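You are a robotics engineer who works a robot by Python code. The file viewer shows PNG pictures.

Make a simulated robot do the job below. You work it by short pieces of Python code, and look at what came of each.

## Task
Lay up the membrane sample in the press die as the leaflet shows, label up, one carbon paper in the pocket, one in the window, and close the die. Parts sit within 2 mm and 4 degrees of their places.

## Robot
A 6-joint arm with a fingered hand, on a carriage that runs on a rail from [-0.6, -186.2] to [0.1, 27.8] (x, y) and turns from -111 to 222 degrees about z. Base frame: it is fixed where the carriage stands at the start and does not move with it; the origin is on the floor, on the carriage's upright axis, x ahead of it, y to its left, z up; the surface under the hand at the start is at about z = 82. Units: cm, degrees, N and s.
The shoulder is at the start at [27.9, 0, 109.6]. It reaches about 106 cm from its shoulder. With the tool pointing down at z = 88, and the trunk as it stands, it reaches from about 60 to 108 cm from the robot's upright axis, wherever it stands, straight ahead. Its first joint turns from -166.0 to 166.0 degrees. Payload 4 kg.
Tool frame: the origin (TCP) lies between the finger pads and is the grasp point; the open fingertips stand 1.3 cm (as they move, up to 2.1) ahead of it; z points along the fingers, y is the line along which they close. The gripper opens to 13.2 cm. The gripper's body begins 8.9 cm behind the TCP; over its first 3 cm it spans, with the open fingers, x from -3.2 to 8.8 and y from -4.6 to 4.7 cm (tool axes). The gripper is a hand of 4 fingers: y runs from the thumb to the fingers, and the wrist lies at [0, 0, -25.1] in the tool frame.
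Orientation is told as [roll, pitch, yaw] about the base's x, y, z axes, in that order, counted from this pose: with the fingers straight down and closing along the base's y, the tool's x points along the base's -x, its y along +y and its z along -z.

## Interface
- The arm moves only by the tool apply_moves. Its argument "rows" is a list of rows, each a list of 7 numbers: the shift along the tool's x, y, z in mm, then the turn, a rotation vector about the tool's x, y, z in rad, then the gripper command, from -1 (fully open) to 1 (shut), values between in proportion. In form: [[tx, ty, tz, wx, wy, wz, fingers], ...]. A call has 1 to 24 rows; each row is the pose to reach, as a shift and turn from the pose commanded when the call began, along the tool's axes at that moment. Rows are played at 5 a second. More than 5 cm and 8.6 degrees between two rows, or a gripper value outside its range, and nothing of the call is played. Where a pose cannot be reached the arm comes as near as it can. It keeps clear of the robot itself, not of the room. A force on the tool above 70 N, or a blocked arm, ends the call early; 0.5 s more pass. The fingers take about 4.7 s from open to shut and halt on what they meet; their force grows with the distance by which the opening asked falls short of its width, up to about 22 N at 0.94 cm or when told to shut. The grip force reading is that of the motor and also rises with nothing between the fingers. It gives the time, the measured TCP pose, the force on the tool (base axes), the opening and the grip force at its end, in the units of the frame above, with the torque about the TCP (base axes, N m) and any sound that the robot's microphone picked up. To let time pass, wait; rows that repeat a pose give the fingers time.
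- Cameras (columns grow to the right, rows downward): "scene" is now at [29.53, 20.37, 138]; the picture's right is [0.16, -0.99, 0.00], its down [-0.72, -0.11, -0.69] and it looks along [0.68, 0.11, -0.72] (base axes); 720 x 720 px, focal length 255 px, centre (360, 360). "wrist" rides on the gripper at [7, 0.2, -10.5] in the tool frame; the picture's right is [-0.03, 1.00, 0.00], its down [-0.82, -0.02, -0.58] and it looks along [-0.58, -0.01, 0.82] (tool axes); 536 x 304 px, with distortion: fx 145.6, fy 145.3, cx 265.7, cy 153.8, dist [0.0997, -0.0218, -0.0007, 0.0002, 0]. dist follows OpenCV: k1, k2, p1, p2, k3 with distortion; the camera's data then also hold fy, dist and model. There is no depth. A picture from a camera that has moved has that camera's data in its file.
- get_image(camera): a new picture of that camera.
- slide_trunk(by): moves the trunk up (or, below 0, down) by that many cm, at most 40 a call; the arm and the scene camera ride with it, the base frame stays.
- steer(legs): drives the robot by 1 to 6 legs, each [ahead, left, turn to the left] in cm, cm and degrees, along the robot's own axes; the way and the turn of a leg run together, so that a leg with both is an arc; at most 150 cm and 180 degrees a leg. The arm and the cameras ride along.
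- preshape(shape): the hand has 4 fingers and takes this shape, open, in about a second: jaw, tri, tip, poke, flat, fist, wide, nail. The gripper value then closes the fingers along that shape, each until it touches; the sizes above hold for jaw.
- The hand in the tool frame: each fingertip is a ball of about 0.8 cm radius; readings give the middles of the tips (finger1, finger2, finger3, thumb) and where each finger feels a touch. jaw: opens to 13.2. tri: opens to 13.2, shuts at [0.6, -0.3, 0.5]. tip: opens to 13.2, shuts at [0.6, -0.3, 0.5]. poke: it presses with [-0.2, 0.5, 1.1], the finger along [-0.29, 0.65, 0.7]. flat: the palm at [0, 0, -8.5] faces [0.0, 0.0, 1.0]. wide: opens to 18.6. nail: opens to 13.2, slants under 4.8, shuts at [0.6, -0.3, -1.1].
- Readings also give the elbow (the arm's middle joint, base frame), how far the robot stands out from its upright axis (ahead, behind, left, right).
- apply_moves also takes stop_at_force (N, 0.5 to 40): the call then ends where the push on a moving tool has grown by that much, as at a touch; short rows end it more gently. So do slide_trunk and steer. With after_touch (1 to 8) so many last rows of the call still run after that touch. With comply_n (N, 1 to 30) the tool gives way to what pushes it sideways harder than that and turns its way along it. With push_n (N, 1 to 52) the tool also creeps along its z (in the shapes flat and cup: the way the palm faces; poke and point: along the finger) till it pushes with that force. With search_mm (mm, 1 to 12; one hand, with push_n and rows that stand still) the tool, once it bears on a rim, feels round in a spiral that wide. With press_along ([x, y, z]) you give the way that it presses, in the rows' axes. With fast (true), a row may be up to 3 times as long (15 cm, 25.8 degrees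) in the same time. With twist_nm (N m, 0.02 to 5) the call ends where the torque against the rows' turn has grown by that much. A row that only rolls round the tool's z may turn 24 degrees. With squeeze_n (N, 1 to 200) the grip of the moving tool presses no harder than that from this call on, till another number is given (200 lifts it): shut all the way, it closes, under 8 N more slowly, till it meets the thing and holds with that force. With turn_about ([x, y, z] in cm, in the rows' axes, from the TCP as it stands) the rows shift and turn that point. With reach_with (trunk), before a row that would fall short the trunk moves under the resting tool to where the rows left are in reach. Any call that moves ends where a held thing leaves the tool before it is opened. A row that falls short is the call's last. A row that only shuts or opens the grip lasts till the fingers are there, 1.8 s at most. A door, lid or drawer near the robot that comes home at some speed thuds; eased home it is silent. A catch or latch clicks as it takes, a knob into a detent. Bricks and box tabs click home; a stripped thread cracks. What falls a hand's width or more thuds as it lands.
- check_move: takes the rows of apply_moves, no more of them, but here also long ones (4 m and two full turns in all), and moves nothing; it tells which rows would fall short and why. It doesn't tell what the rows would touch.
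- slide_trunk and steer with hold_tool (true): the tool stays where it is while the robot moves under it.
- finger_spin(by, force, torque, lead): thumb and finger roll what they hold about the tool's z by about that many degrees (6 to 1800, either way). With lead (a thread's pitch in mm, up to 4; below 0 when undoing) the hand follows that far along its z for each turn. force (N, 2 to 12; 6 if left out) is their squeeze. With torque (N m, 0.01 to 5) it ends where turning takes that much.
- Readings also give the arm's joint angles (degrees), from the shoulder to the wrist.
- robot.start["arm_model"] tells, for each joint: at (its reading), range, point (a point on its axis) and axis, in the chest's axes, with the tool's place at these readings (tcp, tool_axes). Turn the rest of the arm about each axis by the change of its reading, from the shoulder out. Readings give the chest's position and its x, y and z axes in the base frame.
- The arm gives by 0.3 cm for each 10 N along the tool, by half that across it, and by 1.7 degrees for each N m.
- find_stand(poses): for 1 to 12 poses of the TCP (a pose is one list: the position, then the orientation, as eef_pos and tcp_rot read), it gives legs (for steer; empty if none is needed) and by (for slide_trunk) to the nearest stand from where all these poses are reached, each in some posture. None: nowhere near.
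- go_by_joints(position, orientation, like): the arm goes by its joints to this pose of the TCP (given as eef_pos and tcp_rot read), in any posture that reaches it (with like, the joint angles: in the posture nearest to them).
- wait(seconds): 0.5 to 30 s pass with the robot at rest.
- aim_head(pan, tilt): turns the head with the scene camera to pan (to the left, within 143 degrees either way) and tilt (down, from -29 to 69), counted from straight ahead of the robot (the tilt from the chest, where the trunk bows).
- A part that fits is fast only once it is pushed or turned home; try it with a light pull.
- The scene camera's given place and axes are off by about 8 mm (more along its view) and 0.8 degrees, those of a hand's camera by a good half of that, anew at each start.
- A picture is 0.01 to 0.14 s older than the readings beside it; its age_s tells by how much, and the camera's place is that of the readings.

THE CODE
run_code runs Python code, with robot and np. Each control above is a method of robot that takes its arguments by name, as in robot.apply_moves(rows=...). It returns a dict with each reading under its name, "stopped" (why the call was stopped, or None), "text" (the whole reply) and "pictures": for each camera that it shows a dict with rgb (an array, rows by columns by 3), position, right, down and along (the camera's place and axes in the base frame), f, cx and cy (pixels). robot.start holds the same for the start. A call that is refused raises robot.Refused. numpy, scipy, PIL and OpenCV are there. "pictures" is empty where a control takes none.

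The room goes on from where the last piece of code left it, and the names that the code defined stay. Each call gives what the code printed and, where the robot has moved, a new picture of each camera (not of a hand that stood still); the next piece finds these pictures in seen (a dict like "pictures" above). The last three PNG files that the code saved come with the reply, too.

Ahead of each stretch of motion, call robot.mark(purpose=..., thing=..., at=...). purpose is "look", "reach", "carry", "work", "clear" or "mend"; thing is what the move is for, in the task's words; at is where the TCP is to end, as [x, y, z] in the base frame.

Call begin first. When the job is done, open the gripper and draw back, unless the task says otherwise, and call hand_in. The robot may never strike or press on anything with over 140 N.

Request:
begin()

```text
The code runs in /workdir/runs/start0.
t: 0.0
eef_pos: [62.43, 41.42, 113.53]
tcp_rot: [-0.1, 0.0, 0.0]
contact_force: [0.5, -0.6, -0.1]
torque: [0.02, -0.05, 0.01]
opening: 13.2
gripper_force: 0.1
shape: jaw
fingertips: [[1.79, 7.39, 0.53], [-1.8, 7.33, 0.5], [-1.76, -7.4, 0.46], [1.75, -7.37, 0.49]]
joint angles: [-50.2, 18.6, 0.0, 92.5, 0.0, 68.9, -39.8]
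elbow: [39.03, 13.31, 148.52]
trunk travel left (down, up): [-41.1, 21.7]
robot x, y, heading: [-0.23, 0.16, -0.1]
stands out: [68.2, 30.0, 50.8, 209.3]
chest position: [27.88, 0.03, 109.51]
chest axes: [[1.0, 0.0, 0.0], [0.0, 1.0, 0.0], [0.0, 0.0, 1.0]]
head pan, tilt: [9.0, 46.4]
at 0 s; pictures: scene, wrist
```

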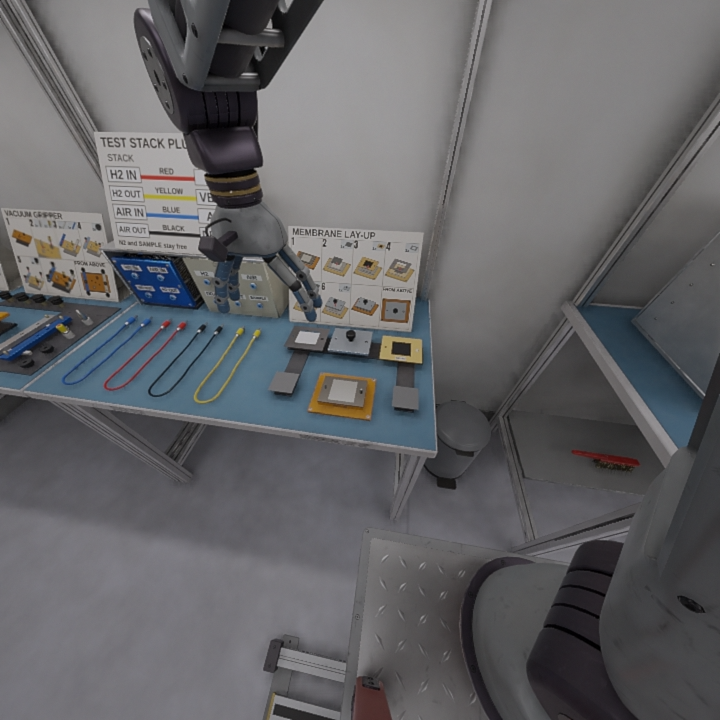

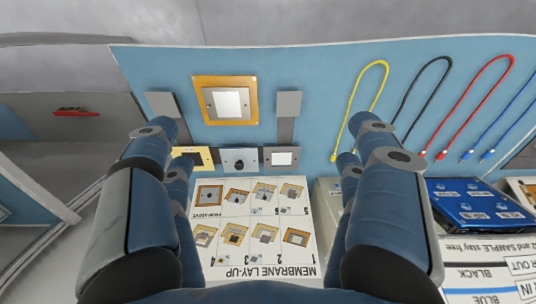

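```python
from PIL import Image
import cv2
print(robot.start.keys())
for k,v in robot.start.items():
    if k not in('pictures','text'): print(k,v)
P=robot.start['pictures']
for c in P:
    print(c,{k:v for k,v in P[c].items() if k!='rgb'})
def crop(p,x0,y0,x1,y1,s,name,rot=False):
    a=p['rgb'] if isinstance(p,dict) else p
    im=Image.fromarray(np.asarray(a).astype(np.uint8)).crop((x0,y0,x1,y1)).resize((int((x1-x0)*s),int((y1-y0)*s)),Image.BICUBIC)
    if rot: im=im.rotate(180)
    im.save(name)
crop(P['scene'],280,220,430,335,8,'a.png')
crop(P['scene'],260,315,440,430,7,'b.png')
crop(P['wrist'],130,60,330,290,5,'c.png',True)
```

```text
dict_keys(['stopped', 'text', 't', 'eef_pos', 'tcp_rot', 'contact_force', 'torque', 'opening', 'gripper_force', 'shape', 'fingertips', 'joint angles', 'elbow', 'trunk travel left (down, up)', 'robot x, y, heading', 'stands out', 'chest position', 'chest axes', 'head pan, tilt', 'pictures', 'arm_model'])
stopped None
t 0.0
eef_pos [62.43, 41.42, 113.53]
tcp_rot [-0.1, 0.0, 0.0]
contact_force [0.5, -0.6, -0.1]
torque [0.02, -0.05, 0.01]
opening 13.2
gripper_force 0.1
shape jaw
fingertips [[1.79, 7.39, 0.53], [-1.8, 7.33, 0.5], [-1.76, -7.4, 0.46], [1.75, -7.37, 0.49]]
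joint angles [-50.2, 18.6, 0.0, 92.5, 0.0, 68.9, -39.8]
elbow [39.03, 13.31, 148.52]
trunk travel left (down, up) [-41.1, 21.7]
robot x, y, heading [-0.23, 0.16, -0.1]
stands out [68.2, 30.0, 50.8, 209.3]
chest position [27.88, 0.03, 109.51]
chest axes [[1.0, 0.0, 0.0], [0.0, 1.0, 0.0], [0.0, 0.0, 1.0]]
head pan, tilt [9.0, 46.4]
arm_model {'at': [-50.2, 18.59, 0.0, 92.49, 0.0, 68.92, -39.8], 'range': [[-164.0, 164.0], [-84.0, 118.0], [0.0, 0.0], [2.0, 147.0], [-164.0, 164.0], [-115.0, 115.0], [-172.0, 172.0]], 'point': [[0.0, 0.0, -16.25], [0.0, 0.0, 0.0], [2.6, 3.12, 12.06], [11.08, 13.3, 38.91], [19.19, 23.04, 38.32], [34.46, 41.36, 29.12], [34.46, 41.36, 22.12]], 'axis': [[0.0, 0.0, -1.0], [-0.7683, 0.6401, 0.0], [0.0, 0.0, 0.0], [-0.7683, 0.6401, 0.0], [0.5973, 0.7168, -0.3597], [-0.7683, 0.6401, 0.0], [0.0, -0.0001, -1.0]], 'slides': [False, False, False, False, False, False, False], 'tcp': [34.46, 41.36, 3.99], 'tool_axes': [[-1.0, 0.0, 0.0], [0.0, 1.0, -0.0001], [0.0, -0.0001, -1.0]]}
scene {'position': array([ 29.53,  20.37, 138.  ]), 'right': array([ 0.1566, -0.9877,  0.    ]), 'down': array([-0.7157, -0.1135, -0.6891]), 'along': array([ 0.6806,  0.1079, -0.7246]), 'f': 255.3, 'cx': 360.0, 'cy': 360.0, 'age_s': 0.037}
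wrist {'position': array([ 55.55,  41.58, 124.  ]), 'right': array([2.630e-02, 9.997e-01, 2.000e-04]), 'down': array([ 0.8167, -0.0216,  0.5767]), 'along': array([ 0.5765, -0.015 , -0.8169]), 'f': 145.6, 'cx': 265.7, 'cy': 153.8, 'fy': 145.3, 'dist': array([ 0.0997, -0.0218, -0.0007,  0.0002,  0.    ]), 'model': 'radial', 'age_s': 0.032}
at 0 s; pictures: a.png, b.png, c.png
```

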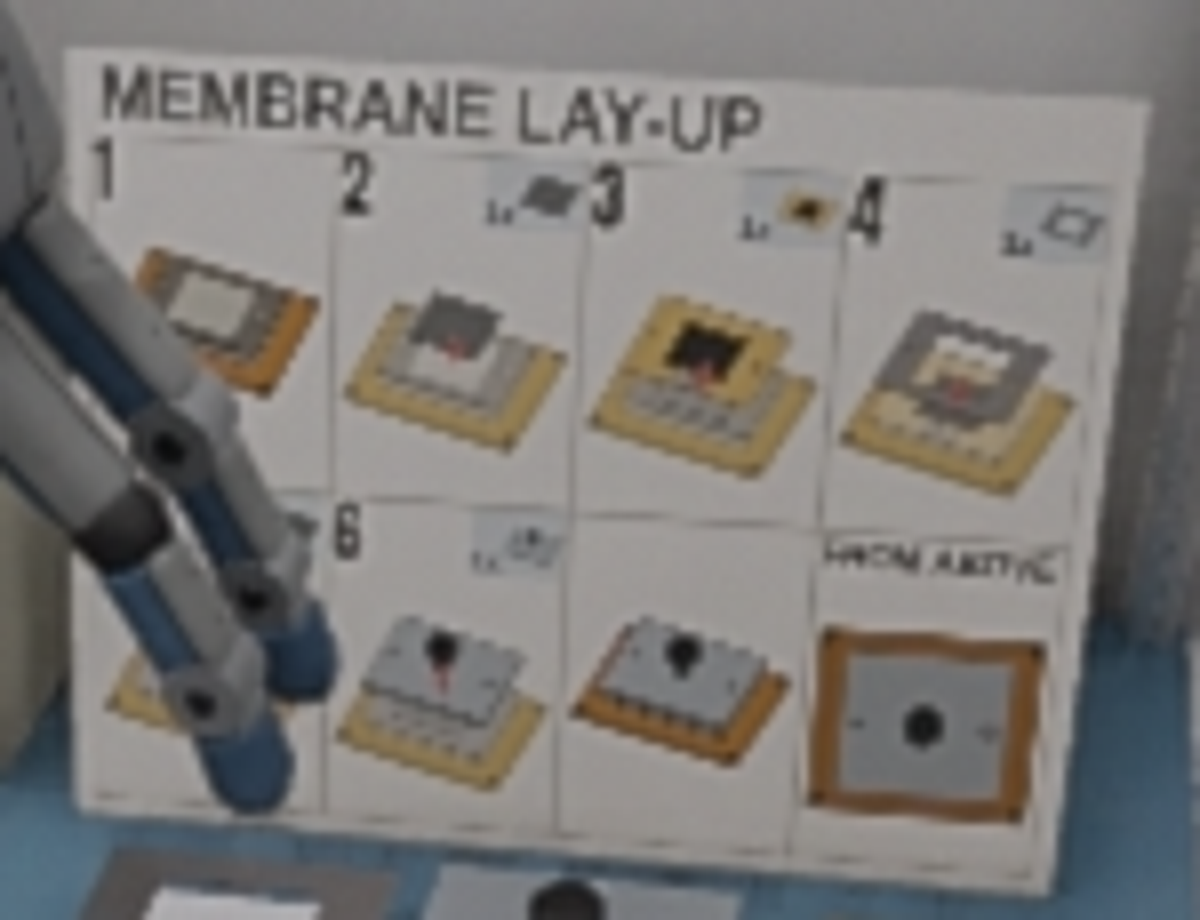

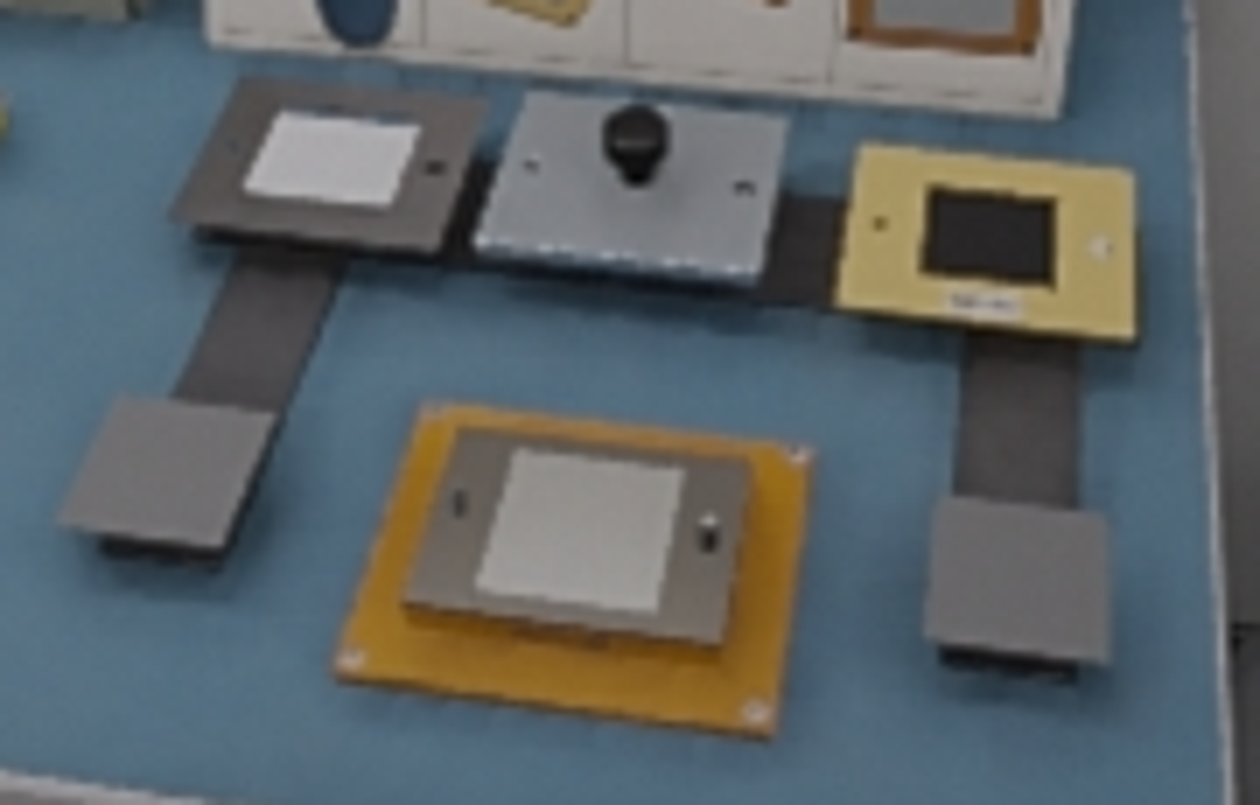

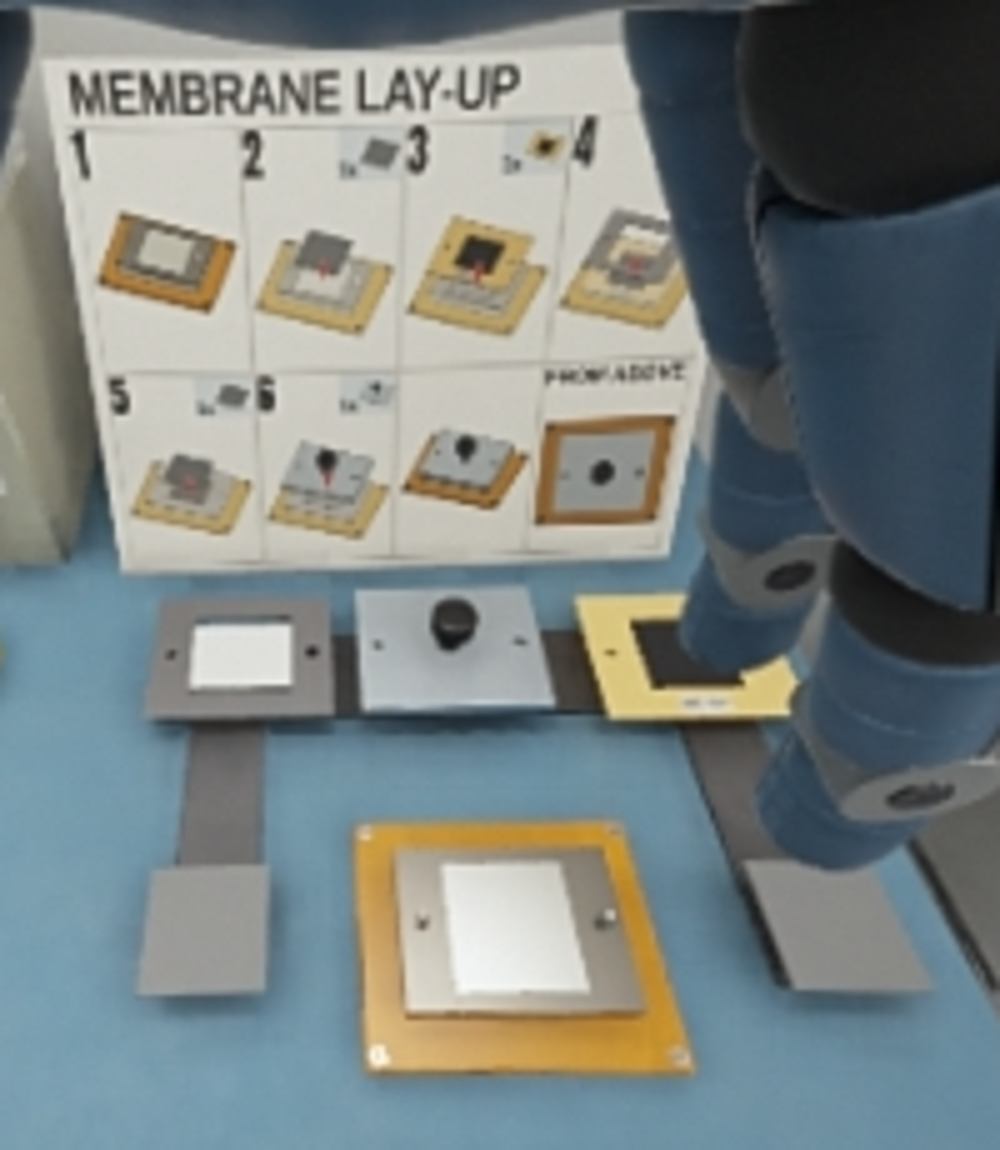

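```python
def ray(p,u,v):
    if 'dist' in p and p['dist'] is not None:
        K=np.array([[p['f'],0,p['cx']],[0,p['fy'],p['cy']],[0,0,1.]])
        x,y=cv2.undistortPointsIter(np.array([[[u,v]]],float),K,np.array(p['dist']),None,None,(cv2.TERM_CRITERIA_COUNT|cv2.TERM_CRITERIA_EPS,100,1e-9))[0,0]
    else:
        x=(u-p['cx'])/p['f'];y=(v-p['cy'])/p['f']
    d=x*np.array(p['right'])+y*np.array(p['down'])+np.array(p['along'])
    return np.array(p['position'],float),d/np.linalg.norm(d)
def onz(p,u,v,z):
    o,d=ray(p,u,v);return o+d*(z-o[2])/d[2]
def proj(p,X):
    X=np.atleast_2d(np.array(X,float))-np.array(p['position'])
    z=X@np.array(p['along']);x=X@np.array(p['right'])/z;y=X@np.array(p['down'])/z
    if 'dist' in p and p['dist'] is not None:
        k1,k2,p1,p2,k3=p['dist'];r=x*x+y*y;g=1+k1*r+k2*r*r+k3*r**3
        x,y=x*g+2*p1*x*y+p2*(r+2*x*x),y*g+p1*(r+2*y*y)+2*p2*x*y
        return np.c_[x*p['f']+p['cx'],y*p['fy']+p['cy']]
    return np.c_[x*p['f']+p['cx'],y*p['f']+p['cy']]
def tri(obs):
    A=np.zeros((3,3));b=np.zeros(3);R=[]
    for p,u,v in obs:
        o,d=ray(p,u,v);M=np.eye(3)-np.outer(d,d);A+=M;b+=M@o;R.append((o,M))
    X=np.linalg.solve(A,b)
    return X,[round(float(np.linalg.norm(M@(X-o))),2) for o,M in R]
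np.set_printoptions(precision=2,suppress=True,linewidth=150)
S=lambda x,y:(P['scene'],260+x/7,315+y/7)
W=lambda x,y:(P['wrist'],330-x/5,290-y/5)
pts={'base FL':((420,402),(355,823)),'base FR':((818,445),(625,820)),'base NR':((774,738),(695,1072)),'base NL':((332,675),(365,1075)),
'die FL':((457,425),(395,848)),'die FR':((750,458),(603,847)),'die NR':((722,643),(645,1010)),'die NL':((403,602),(405,1012)),
'pk FL':((514,448),(440,863)),'pk FR':((686,467),(562,862)),'pk NR':((658,613),(591,992)),'pk NL':((474,590),(456,993)),
'pL FL':((118,397),(152,867)),'pL FR':((280,412),(270,865)),'pL NR':((222,547),(266,993)),'pL NL':((58,524),(137,995)),
'pR FL':((936,497),(743,860)),'pR NR':((1111,662),(933,989)),'pR NL':((924,638),(790,989)),
'fr FL':((243,77),(162,598)),'fr FR':((488,100),(330,597)),'fr NR':((438,251),(334,715)),'fr NL':((170,219),(144,719)),
'top FL':((527,92),(355,590)),'top FR':((790,118),(528,587)),'top NR':((757,272),(556,705)),'top NL':((475,243),(360,710)),
'mem FL':((861,143),(575,596)),'mem NL':((835,304),(610,718)),'knob':((636,130),(455,617))}
for k,(s,w) in pts.items():
    print(k,*tri([S(*s),W(*w)]))
```

```text
base FL [73.87 38.95 83.59] [0.25, 0.25]
base FR [73.9  22.98 83.66] [0.4, 0.4]
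base NR [61.12 23.11 83.18] [0.43, 0.43]
base NL [61.09 38.97 83.36] [0.49, 0.49]
die FL [71.77 36.81 84.95] [0.33, 0.33]
die FR [71.56 25.36 85.29] [0.37, 0.37]
die NR [63.5  25.31 84.88] [0.46, 0.46]
die NL [63.55 36.9  84.71] [0.51, 0.51]
pk FL [70.86 34.38 85.04] [0.38, 0.38]
pk FR [70.8  27.72 85.2 ] [0.41, 0.41]
pk NR [64.29 27.73 85.01] [0.47, 0.47]
pk NL [64.26 34.38 85.04] [0.44, 0.44]
pL FL [70.89 50.19 85.29] [0.34, 0.34]
pL FR [70.84 43.68 85.47] [0.47, 0.47]
pL NR [64.34 43.72 85.59] [0.47, 0.47]
pL NL [64.42 49.95 85.66] [0.45, 0.45]
pR FL [70.69 18.29 85.46] [0.34, 0.34]
pR NR [64.37 12.   85.58] [0.42, 0.42]
pR NL [64.38 18.4  85.44] [0.48, 0.48]
fr FL [90.8  51.86 85.05] [0.24, 0.24]
fr FR [90.28 39.95 85.54] [0.3, 0.3]
fr NR [80.69 39.92 85.14] [0.39, 0.39]
fr NL [80.46 51.67 85.53] [0.44, 0.44]
top FL [90.55 38.17 85.97] [0.34, 0.34]
top FR [90.37 26.12 86.12] [0.37, 0.37]
top NR [80.37 26.29 86.3 ] [0.38, 0.38]
top NL [80.64 38.27 85.84] [0.45, 0.45]
mem FL [89.87 22.85 85.56] [0.33, 0.33]
mem NL [79.75 22.98 85.63] [0.35, 0.35]
knob [85.66 32.17 88.63] [0.35, 0.35]
at 0 s; pictures: none, as the robot has not moved
```

```python
from scipy.spatial.transform import Rotation as Rot
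from PIL import ImageDraw
R0=np.diag([-1.,1,-1])
def Rof(rpy): return Rot.from_euler('xyz',rpy,degrees=True).as_matrix()@R0
def tipsW(r): return np.array(r['eef_pos'])+np.array(r['fingertips'])@Rof(r['tcp_rot']).T
def circ(p,c,rad,n=40):
    o=np.array(p['position']);d=c-o;L=np.linalg.norm(d);d=d/L
    a=np.cross(d,[0.3,0.2,1]);a/=np.linalg.norm(a);b=np.cross(d,a)
    cc=c-d*rad*rad/L;rr=rad*np.sqrt(1-(rad/L)**2)
    t=np.linspace(0,2*np.pi,n)
    return cc+rr*(np.outer(np.cos(t),a)+np.outer(np.sin(t),b))
def show(p,box,s,name,curves=(),rot=False,pts=(),gain=1):
    x0,y0,x1,y1=box
    a=np.clip(np.asarray(p['rgb']).astype(float)*gain,0,255).astype(np.uint8)
    im=Image.fromarray(a).crop(box).resize((int((x1-x0)*s),int((y1-y0)*s)),Image.BICUBIC)
    D=ImageDraw.Draw(im)
    for c in curves:
        uv=(proj(p,c)-[x0,y0]+0.5)*s
        D.line([tuple(q) for q in uv],fill=(255,0,0),width=1)
    for q in pts:
        u,v=(np.array(q)-[x0,y0]+0.5)*s
        D.ellipse([u-1,v-1,u+1,v+1],fill=(0,255,0))
    if rot: im=im.rotate(180)
    im.save(name)
st=robot.start
T=tipsW(st)
show(P['wrist'],(100,80,440,240),5,'a.png',[circ(P['wrist'],t,0.8) for t in T])
show(P['scene'],(190,180,340,335),7,'b.png',[circ(P['scene'],t,0.8) for t in T],gain=1.4)
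for k,(s,w) in {'leaf BL':((208,42),(121,573)),'leaf BR':((1059,118),(667,556))}.items(): print(k,*tri([S(*s),W(*w)]))
print('leaf TL',*tri([(P['scene'],280+62/8,220+47/8),W(42,60)]))
print(st['text'])
```

```text
leaf BL [95.27 55.66 83.12] [0.35, 0.35]
leaf BR [95.87 13.9  83.14] [0.36, 0.36]
leaf TL [111.37  56.42 108.42] [0.28, 0.28]
t: 0.0
eef_pos: [62.43, 41.42, 113.53]
tcp_rot: [-0.1, 0.0, 0.0]
contact_force: [0.5, -0.6, -0.1]
torque: [0.02, -0.05, 0.01]
opening: 13.2
gripper_force: 0.1
shape: jaw
fingertips: [[1.79, 7.39, 0.53], [-1.8, 7.33, 0.5], [-1.76, -7.4, 0.46], [1.75, -7.37, 0.49]]
joint angles: [-50.2, 18.6, 0.0, 92.5, 0.0, 68.9, -39.8]
elbow: [39.03, 13.31, 148.52]
trunk travel left (down, up): [-41.1, 21.7]
robot x, y, heading: [-0.23, 0.16, -0.1]
stands out: [68.2, 30.0, 50.8, 209.3]
chest position: [27.88, 0.03, 109.51]
chest axes: [[1.0, 0.0, 0.0], [0.0, 1.0, 0.0], [0.0, 0.0, 1.0]]
head pan, tilt: [9.0, 46.4]
at 0 s; pictures: a.png, b.png
```

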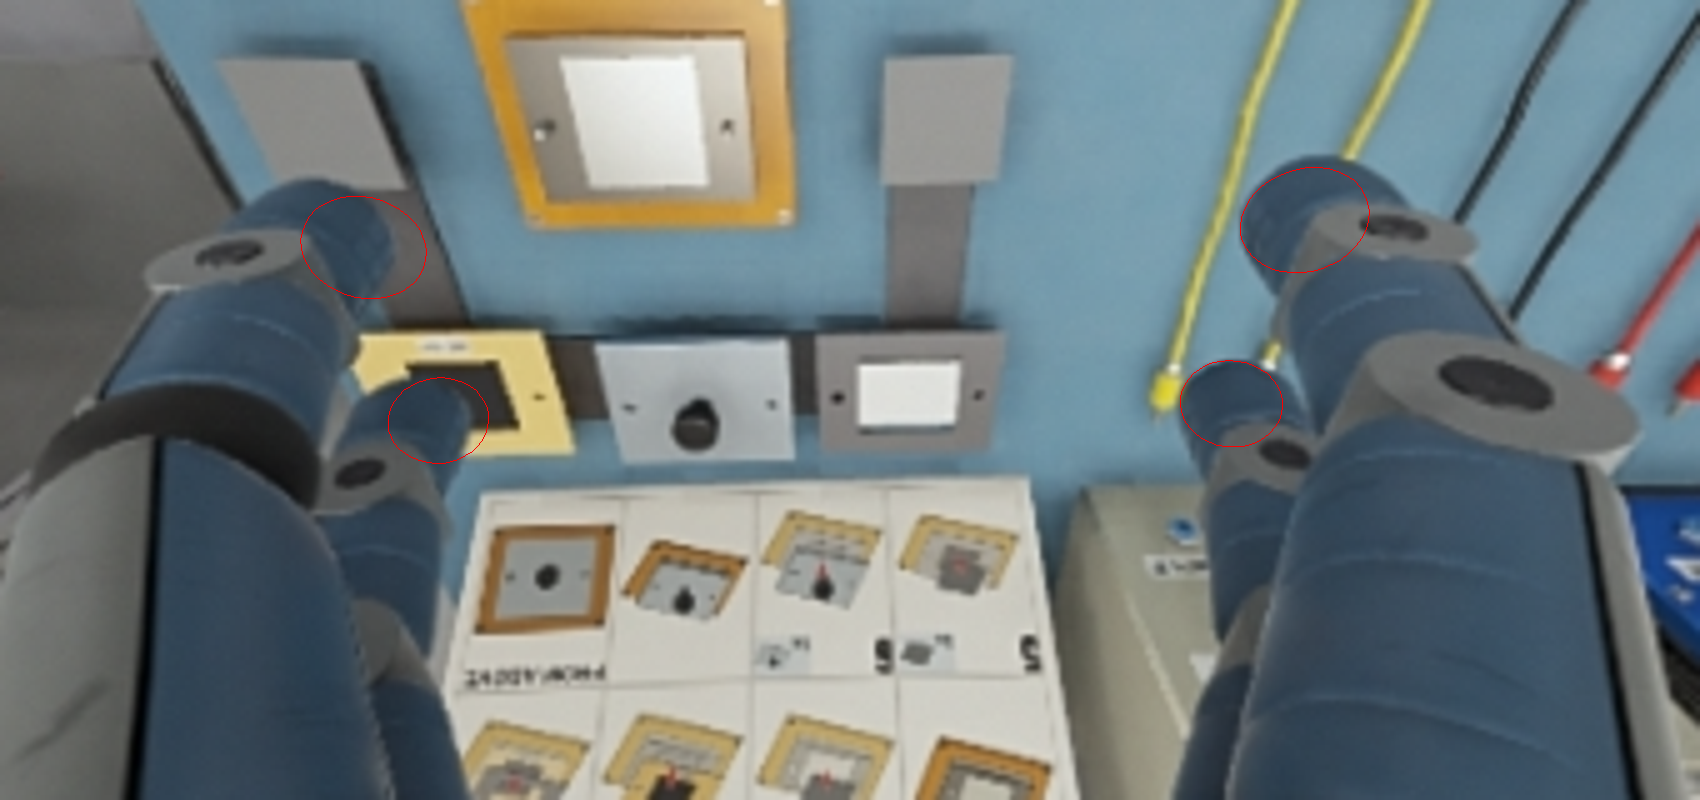

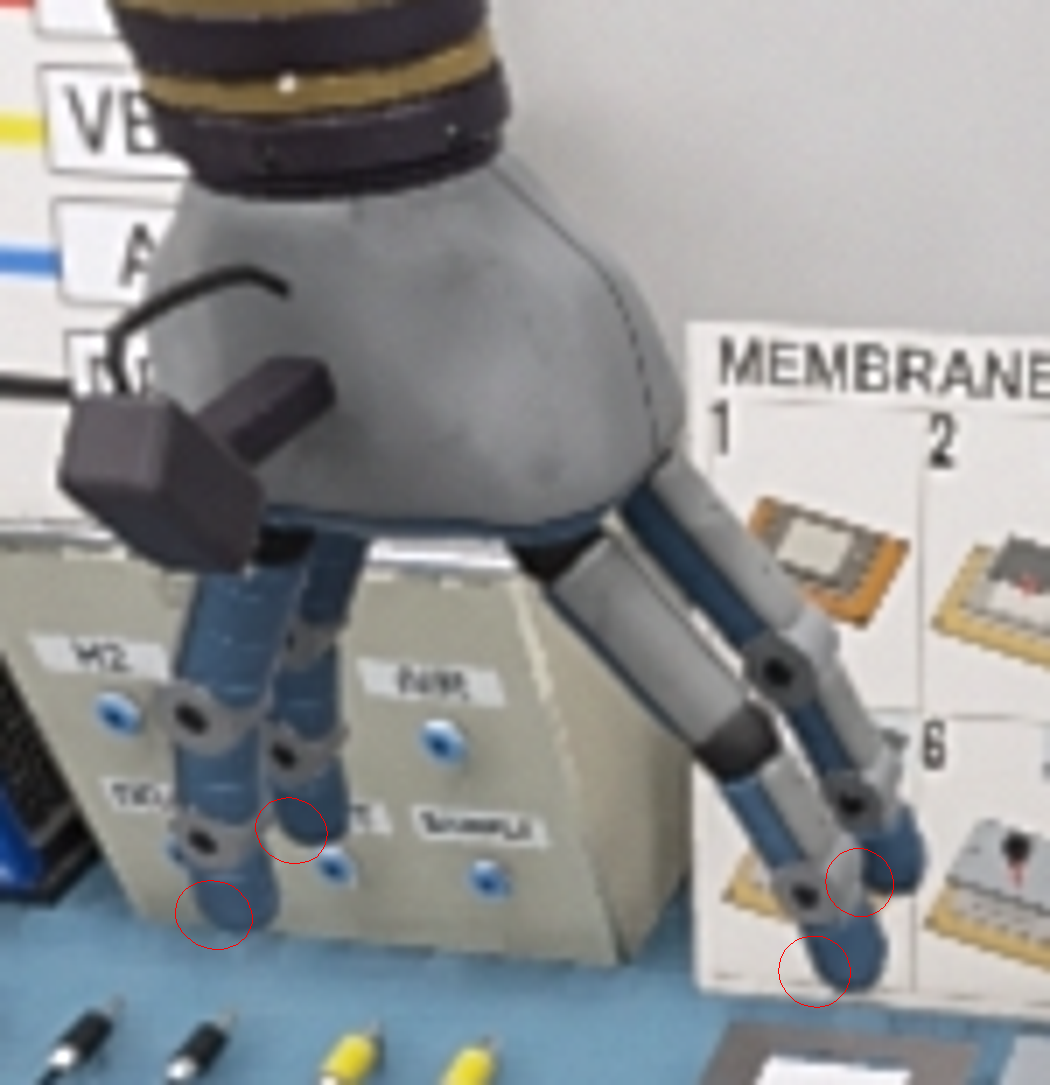

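```python
from scipy.spatial.transform import Slerp
LOG=[]
def keep(r,tag):
    global last
    last=r
    if r.get('pictures'): LOG.append(dict(tag=tag,r=r,**r['pictures']))
    print(len(LOG)-1,tag,'t',r['t'],'pos',r['eef_pos'],'rot',r['tcp_rot'],'F',r['contact_force'],'open',r['opening'],'gf',r['gripper_force'],'stop',r['stopped'])
    return r
keep(robot.start,'start')
cmd=dict(p=np.array(st['eef_pos']),R=Rof(st['tcp_rot']),g=-1.0)
G=lambda o: float(np.clip(1-2*o/13.2,-1,1))
def row(p,R,g):
    return list(cmd['R'].T@(np.array(p)-cmd['p'])*10)+list(Rot.from_matrix(cmd['R'].T@R).as_rotvec())+[float(g)]
def play(poses,tag,**kw):
    rows=[row(*q) for q in poses]
    r=robot.apply_moves(rows=[[float(x) for x in q] for q in rows],**kw)
    p,R,g=poses[-1]
    if r['stopped']: cmd.update(p=np.array(r['eef_pos']),R=Rof(r['tcp_rot']),g=g)
    else: cmd.update(p=np.array(p,float),R=R,g=g)
    return keep(r,tag)
def path(pts,rpy=None,g=None,n=8,gspan=(0,1),rspan=(0,1)):
    # Bezier through control points, eased
    C=np.array([cmd['p']]+[np.array(q,float) for q in pts])
    def bez(t):
        c=C.copy()
        while len(c)>1: c=c[:-1]*(1-t)+c[1:]*t
        return c[0]
    ts=np.linspace(0,1,400);B=np.array([bez(t) for t in ts]);L=np.r_[0,np.cumsum(np.linalg.norm(np.diff(B,axis=0),axis=1))]
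    R1=cmd['R'] if rpy is None else (Rof(rpy) if np.ndim(rpy)==1 else rpy)
    sl=Slerp([0,1],Rot.from_matrix([cmd['R'],R1]));g1=cmd['g'] if g is None else g
    out=[]
    for i in range(1,n+1):
        u=i/n;s=0.5-0.5*np.cos(np.pi*u)
        p=np.array([np.interp(s*L[-1],L,B[:,k]) for k in range(3)]) if L[-1]>1e-6 else C[-1]
        ur=np.clip((u-rspan[0])/(rspan[1]-rspan[0]),0,1);sr=0.5*ur+0.5*(0.5-0.5*np.cos(np.pi*ur))
        ug=np.clip((u-gspan[0])/(gspan[1]-gspan[0]),0,1)
        out.append((p,sl(sr).as_matrix(),cmd['g']+(g1-cmd['g'])*ug))
    return out
robot.mark(purpose='reach',thing='first carbon paper',at=[67.6,46.9,86.0])
r=play(path([[65.5,44.7,101.0]],[0,0,0],G(10.5),n=7),'in1')
r=play(path([[67.3,46.7,96],[67.5,46.9,92.5]],[0,0,0],G(8.4),n=6),'in2')
print(r['text'])
for i,nm in((1,'a.png'),(2,'b.png')):
    e=LOG[i];show(e['wrist'],(0,0,536,304),3,nm,[circ(e['wrist'],t,0.8) for t in tipsW(e['r'])])
```

```text
0 start t 0.0 pos [62.43, 41.42, 113.53] rot [-0.1, 0.0, 0.0] F [0.5, -0.6, -0.1] open 13.2 gf 0.1 stop None
0 in1 t 1.9 pos [65.27, 44.61, 100.81] rot [-0.1, 0.0, 0.0] F [0.1, 0.6, -0.3] open 10.26 gf 0.1 stop None
0 in2 t 3.6 pos [67.62, 46.95, 92.43] rot [-0.1, 0.0, 0.0] F [-0.1, -0.5, 0.2] open 8.09 gf 0.1 stop None
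t: 3.6
eef_pos: [67.62, 46.95, 92.43]
tcp_rot: [-0.1, 0.0, 0.0]
contact_force: [-0.1, -0.5, 0.2]
torque: [-0.02, 0.0, 0.01]
opening: 8.09
gripper_force: 0.1
shape: jaw
fingertips: [[1.81, 4.85, 0.51], [-1.76, 4.91, 0.53], [-1.81, -4.86, 0.5], [1.81, -5.05, 0.52]]
joint angles: [-49.8, 40.2, 0.0, 90.9, 0.0, 48.9, -40.2]
elbow: [47.42, 23.61, 139.55]
joints allow a turn about the tool's z of: [210.0, -130.0]
trunk travel left (down, up): [-41.1, 21.7]
robot x, y, heading: [-0.23, 0.16, -0.1]
stands out: [73.7, 30.0, 54.2, 209.3]
chest position: [27.88, 0.03, 109.52]
chest axes: [[1.0, 0.0, 0.0], [0.0, 1.0, 0.0], [0.0, 0.0, 1.0]]
head pan, tilt: [9.0, 46.4]
Traceback (most recent call last):
  File "code4", line 45, in <module>
    e=LOG[i];show(e['wrist'],(0,0,536,304),3,nm,[circ(e['wrist'],t,0.8) for t in tipsW(e['r'])])
      ~~~^^^
IndexError: list index out of range
at 4 s; pictures: scene, wrist
```

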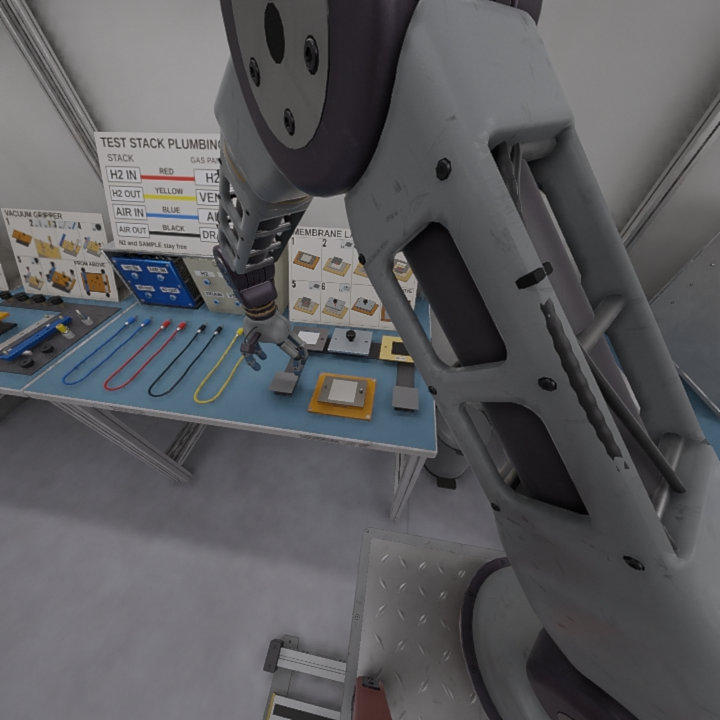

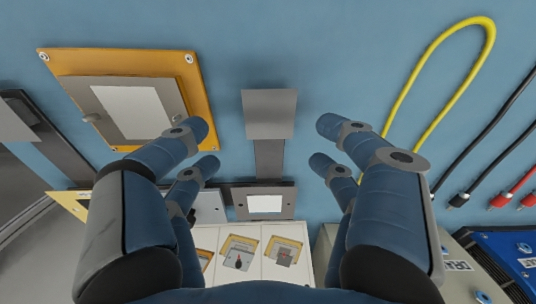

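```python
def snap(tag,n=4):
    e=dict(tag=tag)
    for c in ('wrist','scene'):
        rs=[robot.get_image(camera=c) for _ in range(n)]
        p=dict(rs[-1]['pictures'][c]);p['rgb']=np.mean([q['pictures'][c]['rgb'].astype(float) for q in rs[1:]],axis=0)
        e[c]=p
        if c=='wrist': e['r']=rs[-1] if 'eef_pos' in rs[-1] else last; e['raw']=rs
    LOG.append(e);r=e['r']
    print('snap',len(LOG)-1,tag,r['t'],r['eef_pos'],r['tcp_rot'],r['opening'],r['fingertips'])
    return e
e=snap('hover1')
print(e['raw'][-1].keys())
for q in e['raw']: print(q.get('t'),q.get('eef_pos'),q.get('fingertips'),{k:v for k,v in q['pictures']['wrist'].items() if k in('position','along')})
print(np.std(e['raw'][-1]['pictures']['wrist']['rgb'].astype(float)-e['raw'][-2]['pictures']['wrist']['rgb']))
show(e['wrist'],(0,20,400,260),4.5,'a.png',[circ(e['wrist'],t,0.8) for t in tipsW(e['r'])])
show(e['wrist'],(20,30,230,170),8,'b.png',rot=True)
show(e['scene'],(230,220,440,430),6,'c.png',gain=1.4)
```

```text
snap 1 hover1 3.6 [67.62, 46.95, 92.43] [-0.1, 0.0, 0.0] 8.09 [[1.81, 4.85, 0.51], [-1.76, 4.91, 0.53], [-1.81, -4.86, 0.5], [1.81, -5.05, 0.52]]
dict_keys(['stopped', 'text', 'taken', 'pictures'])
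None None None {'position': array([ 60.72,  47.08, 102.88]), 'along': array([ 0.58, -0.01, -0.82])}
None None None {'position': array([ 60.72,  47.08, 102.88]), 'along': array([ 0.58, -0.01, -0.82])}
None None None {'position': array([ 60.72,  47.08, 102.88]), 'along': array([ 0.58, -0.01, -0.82])}
None None None {'position': array([ 60.72,  47.08, 102.88]), 'along': array([ 0.58, -0.01, -0.82])}
1.5210027739249388
at 4 s; pictures: a.png, b.png, c.png
```

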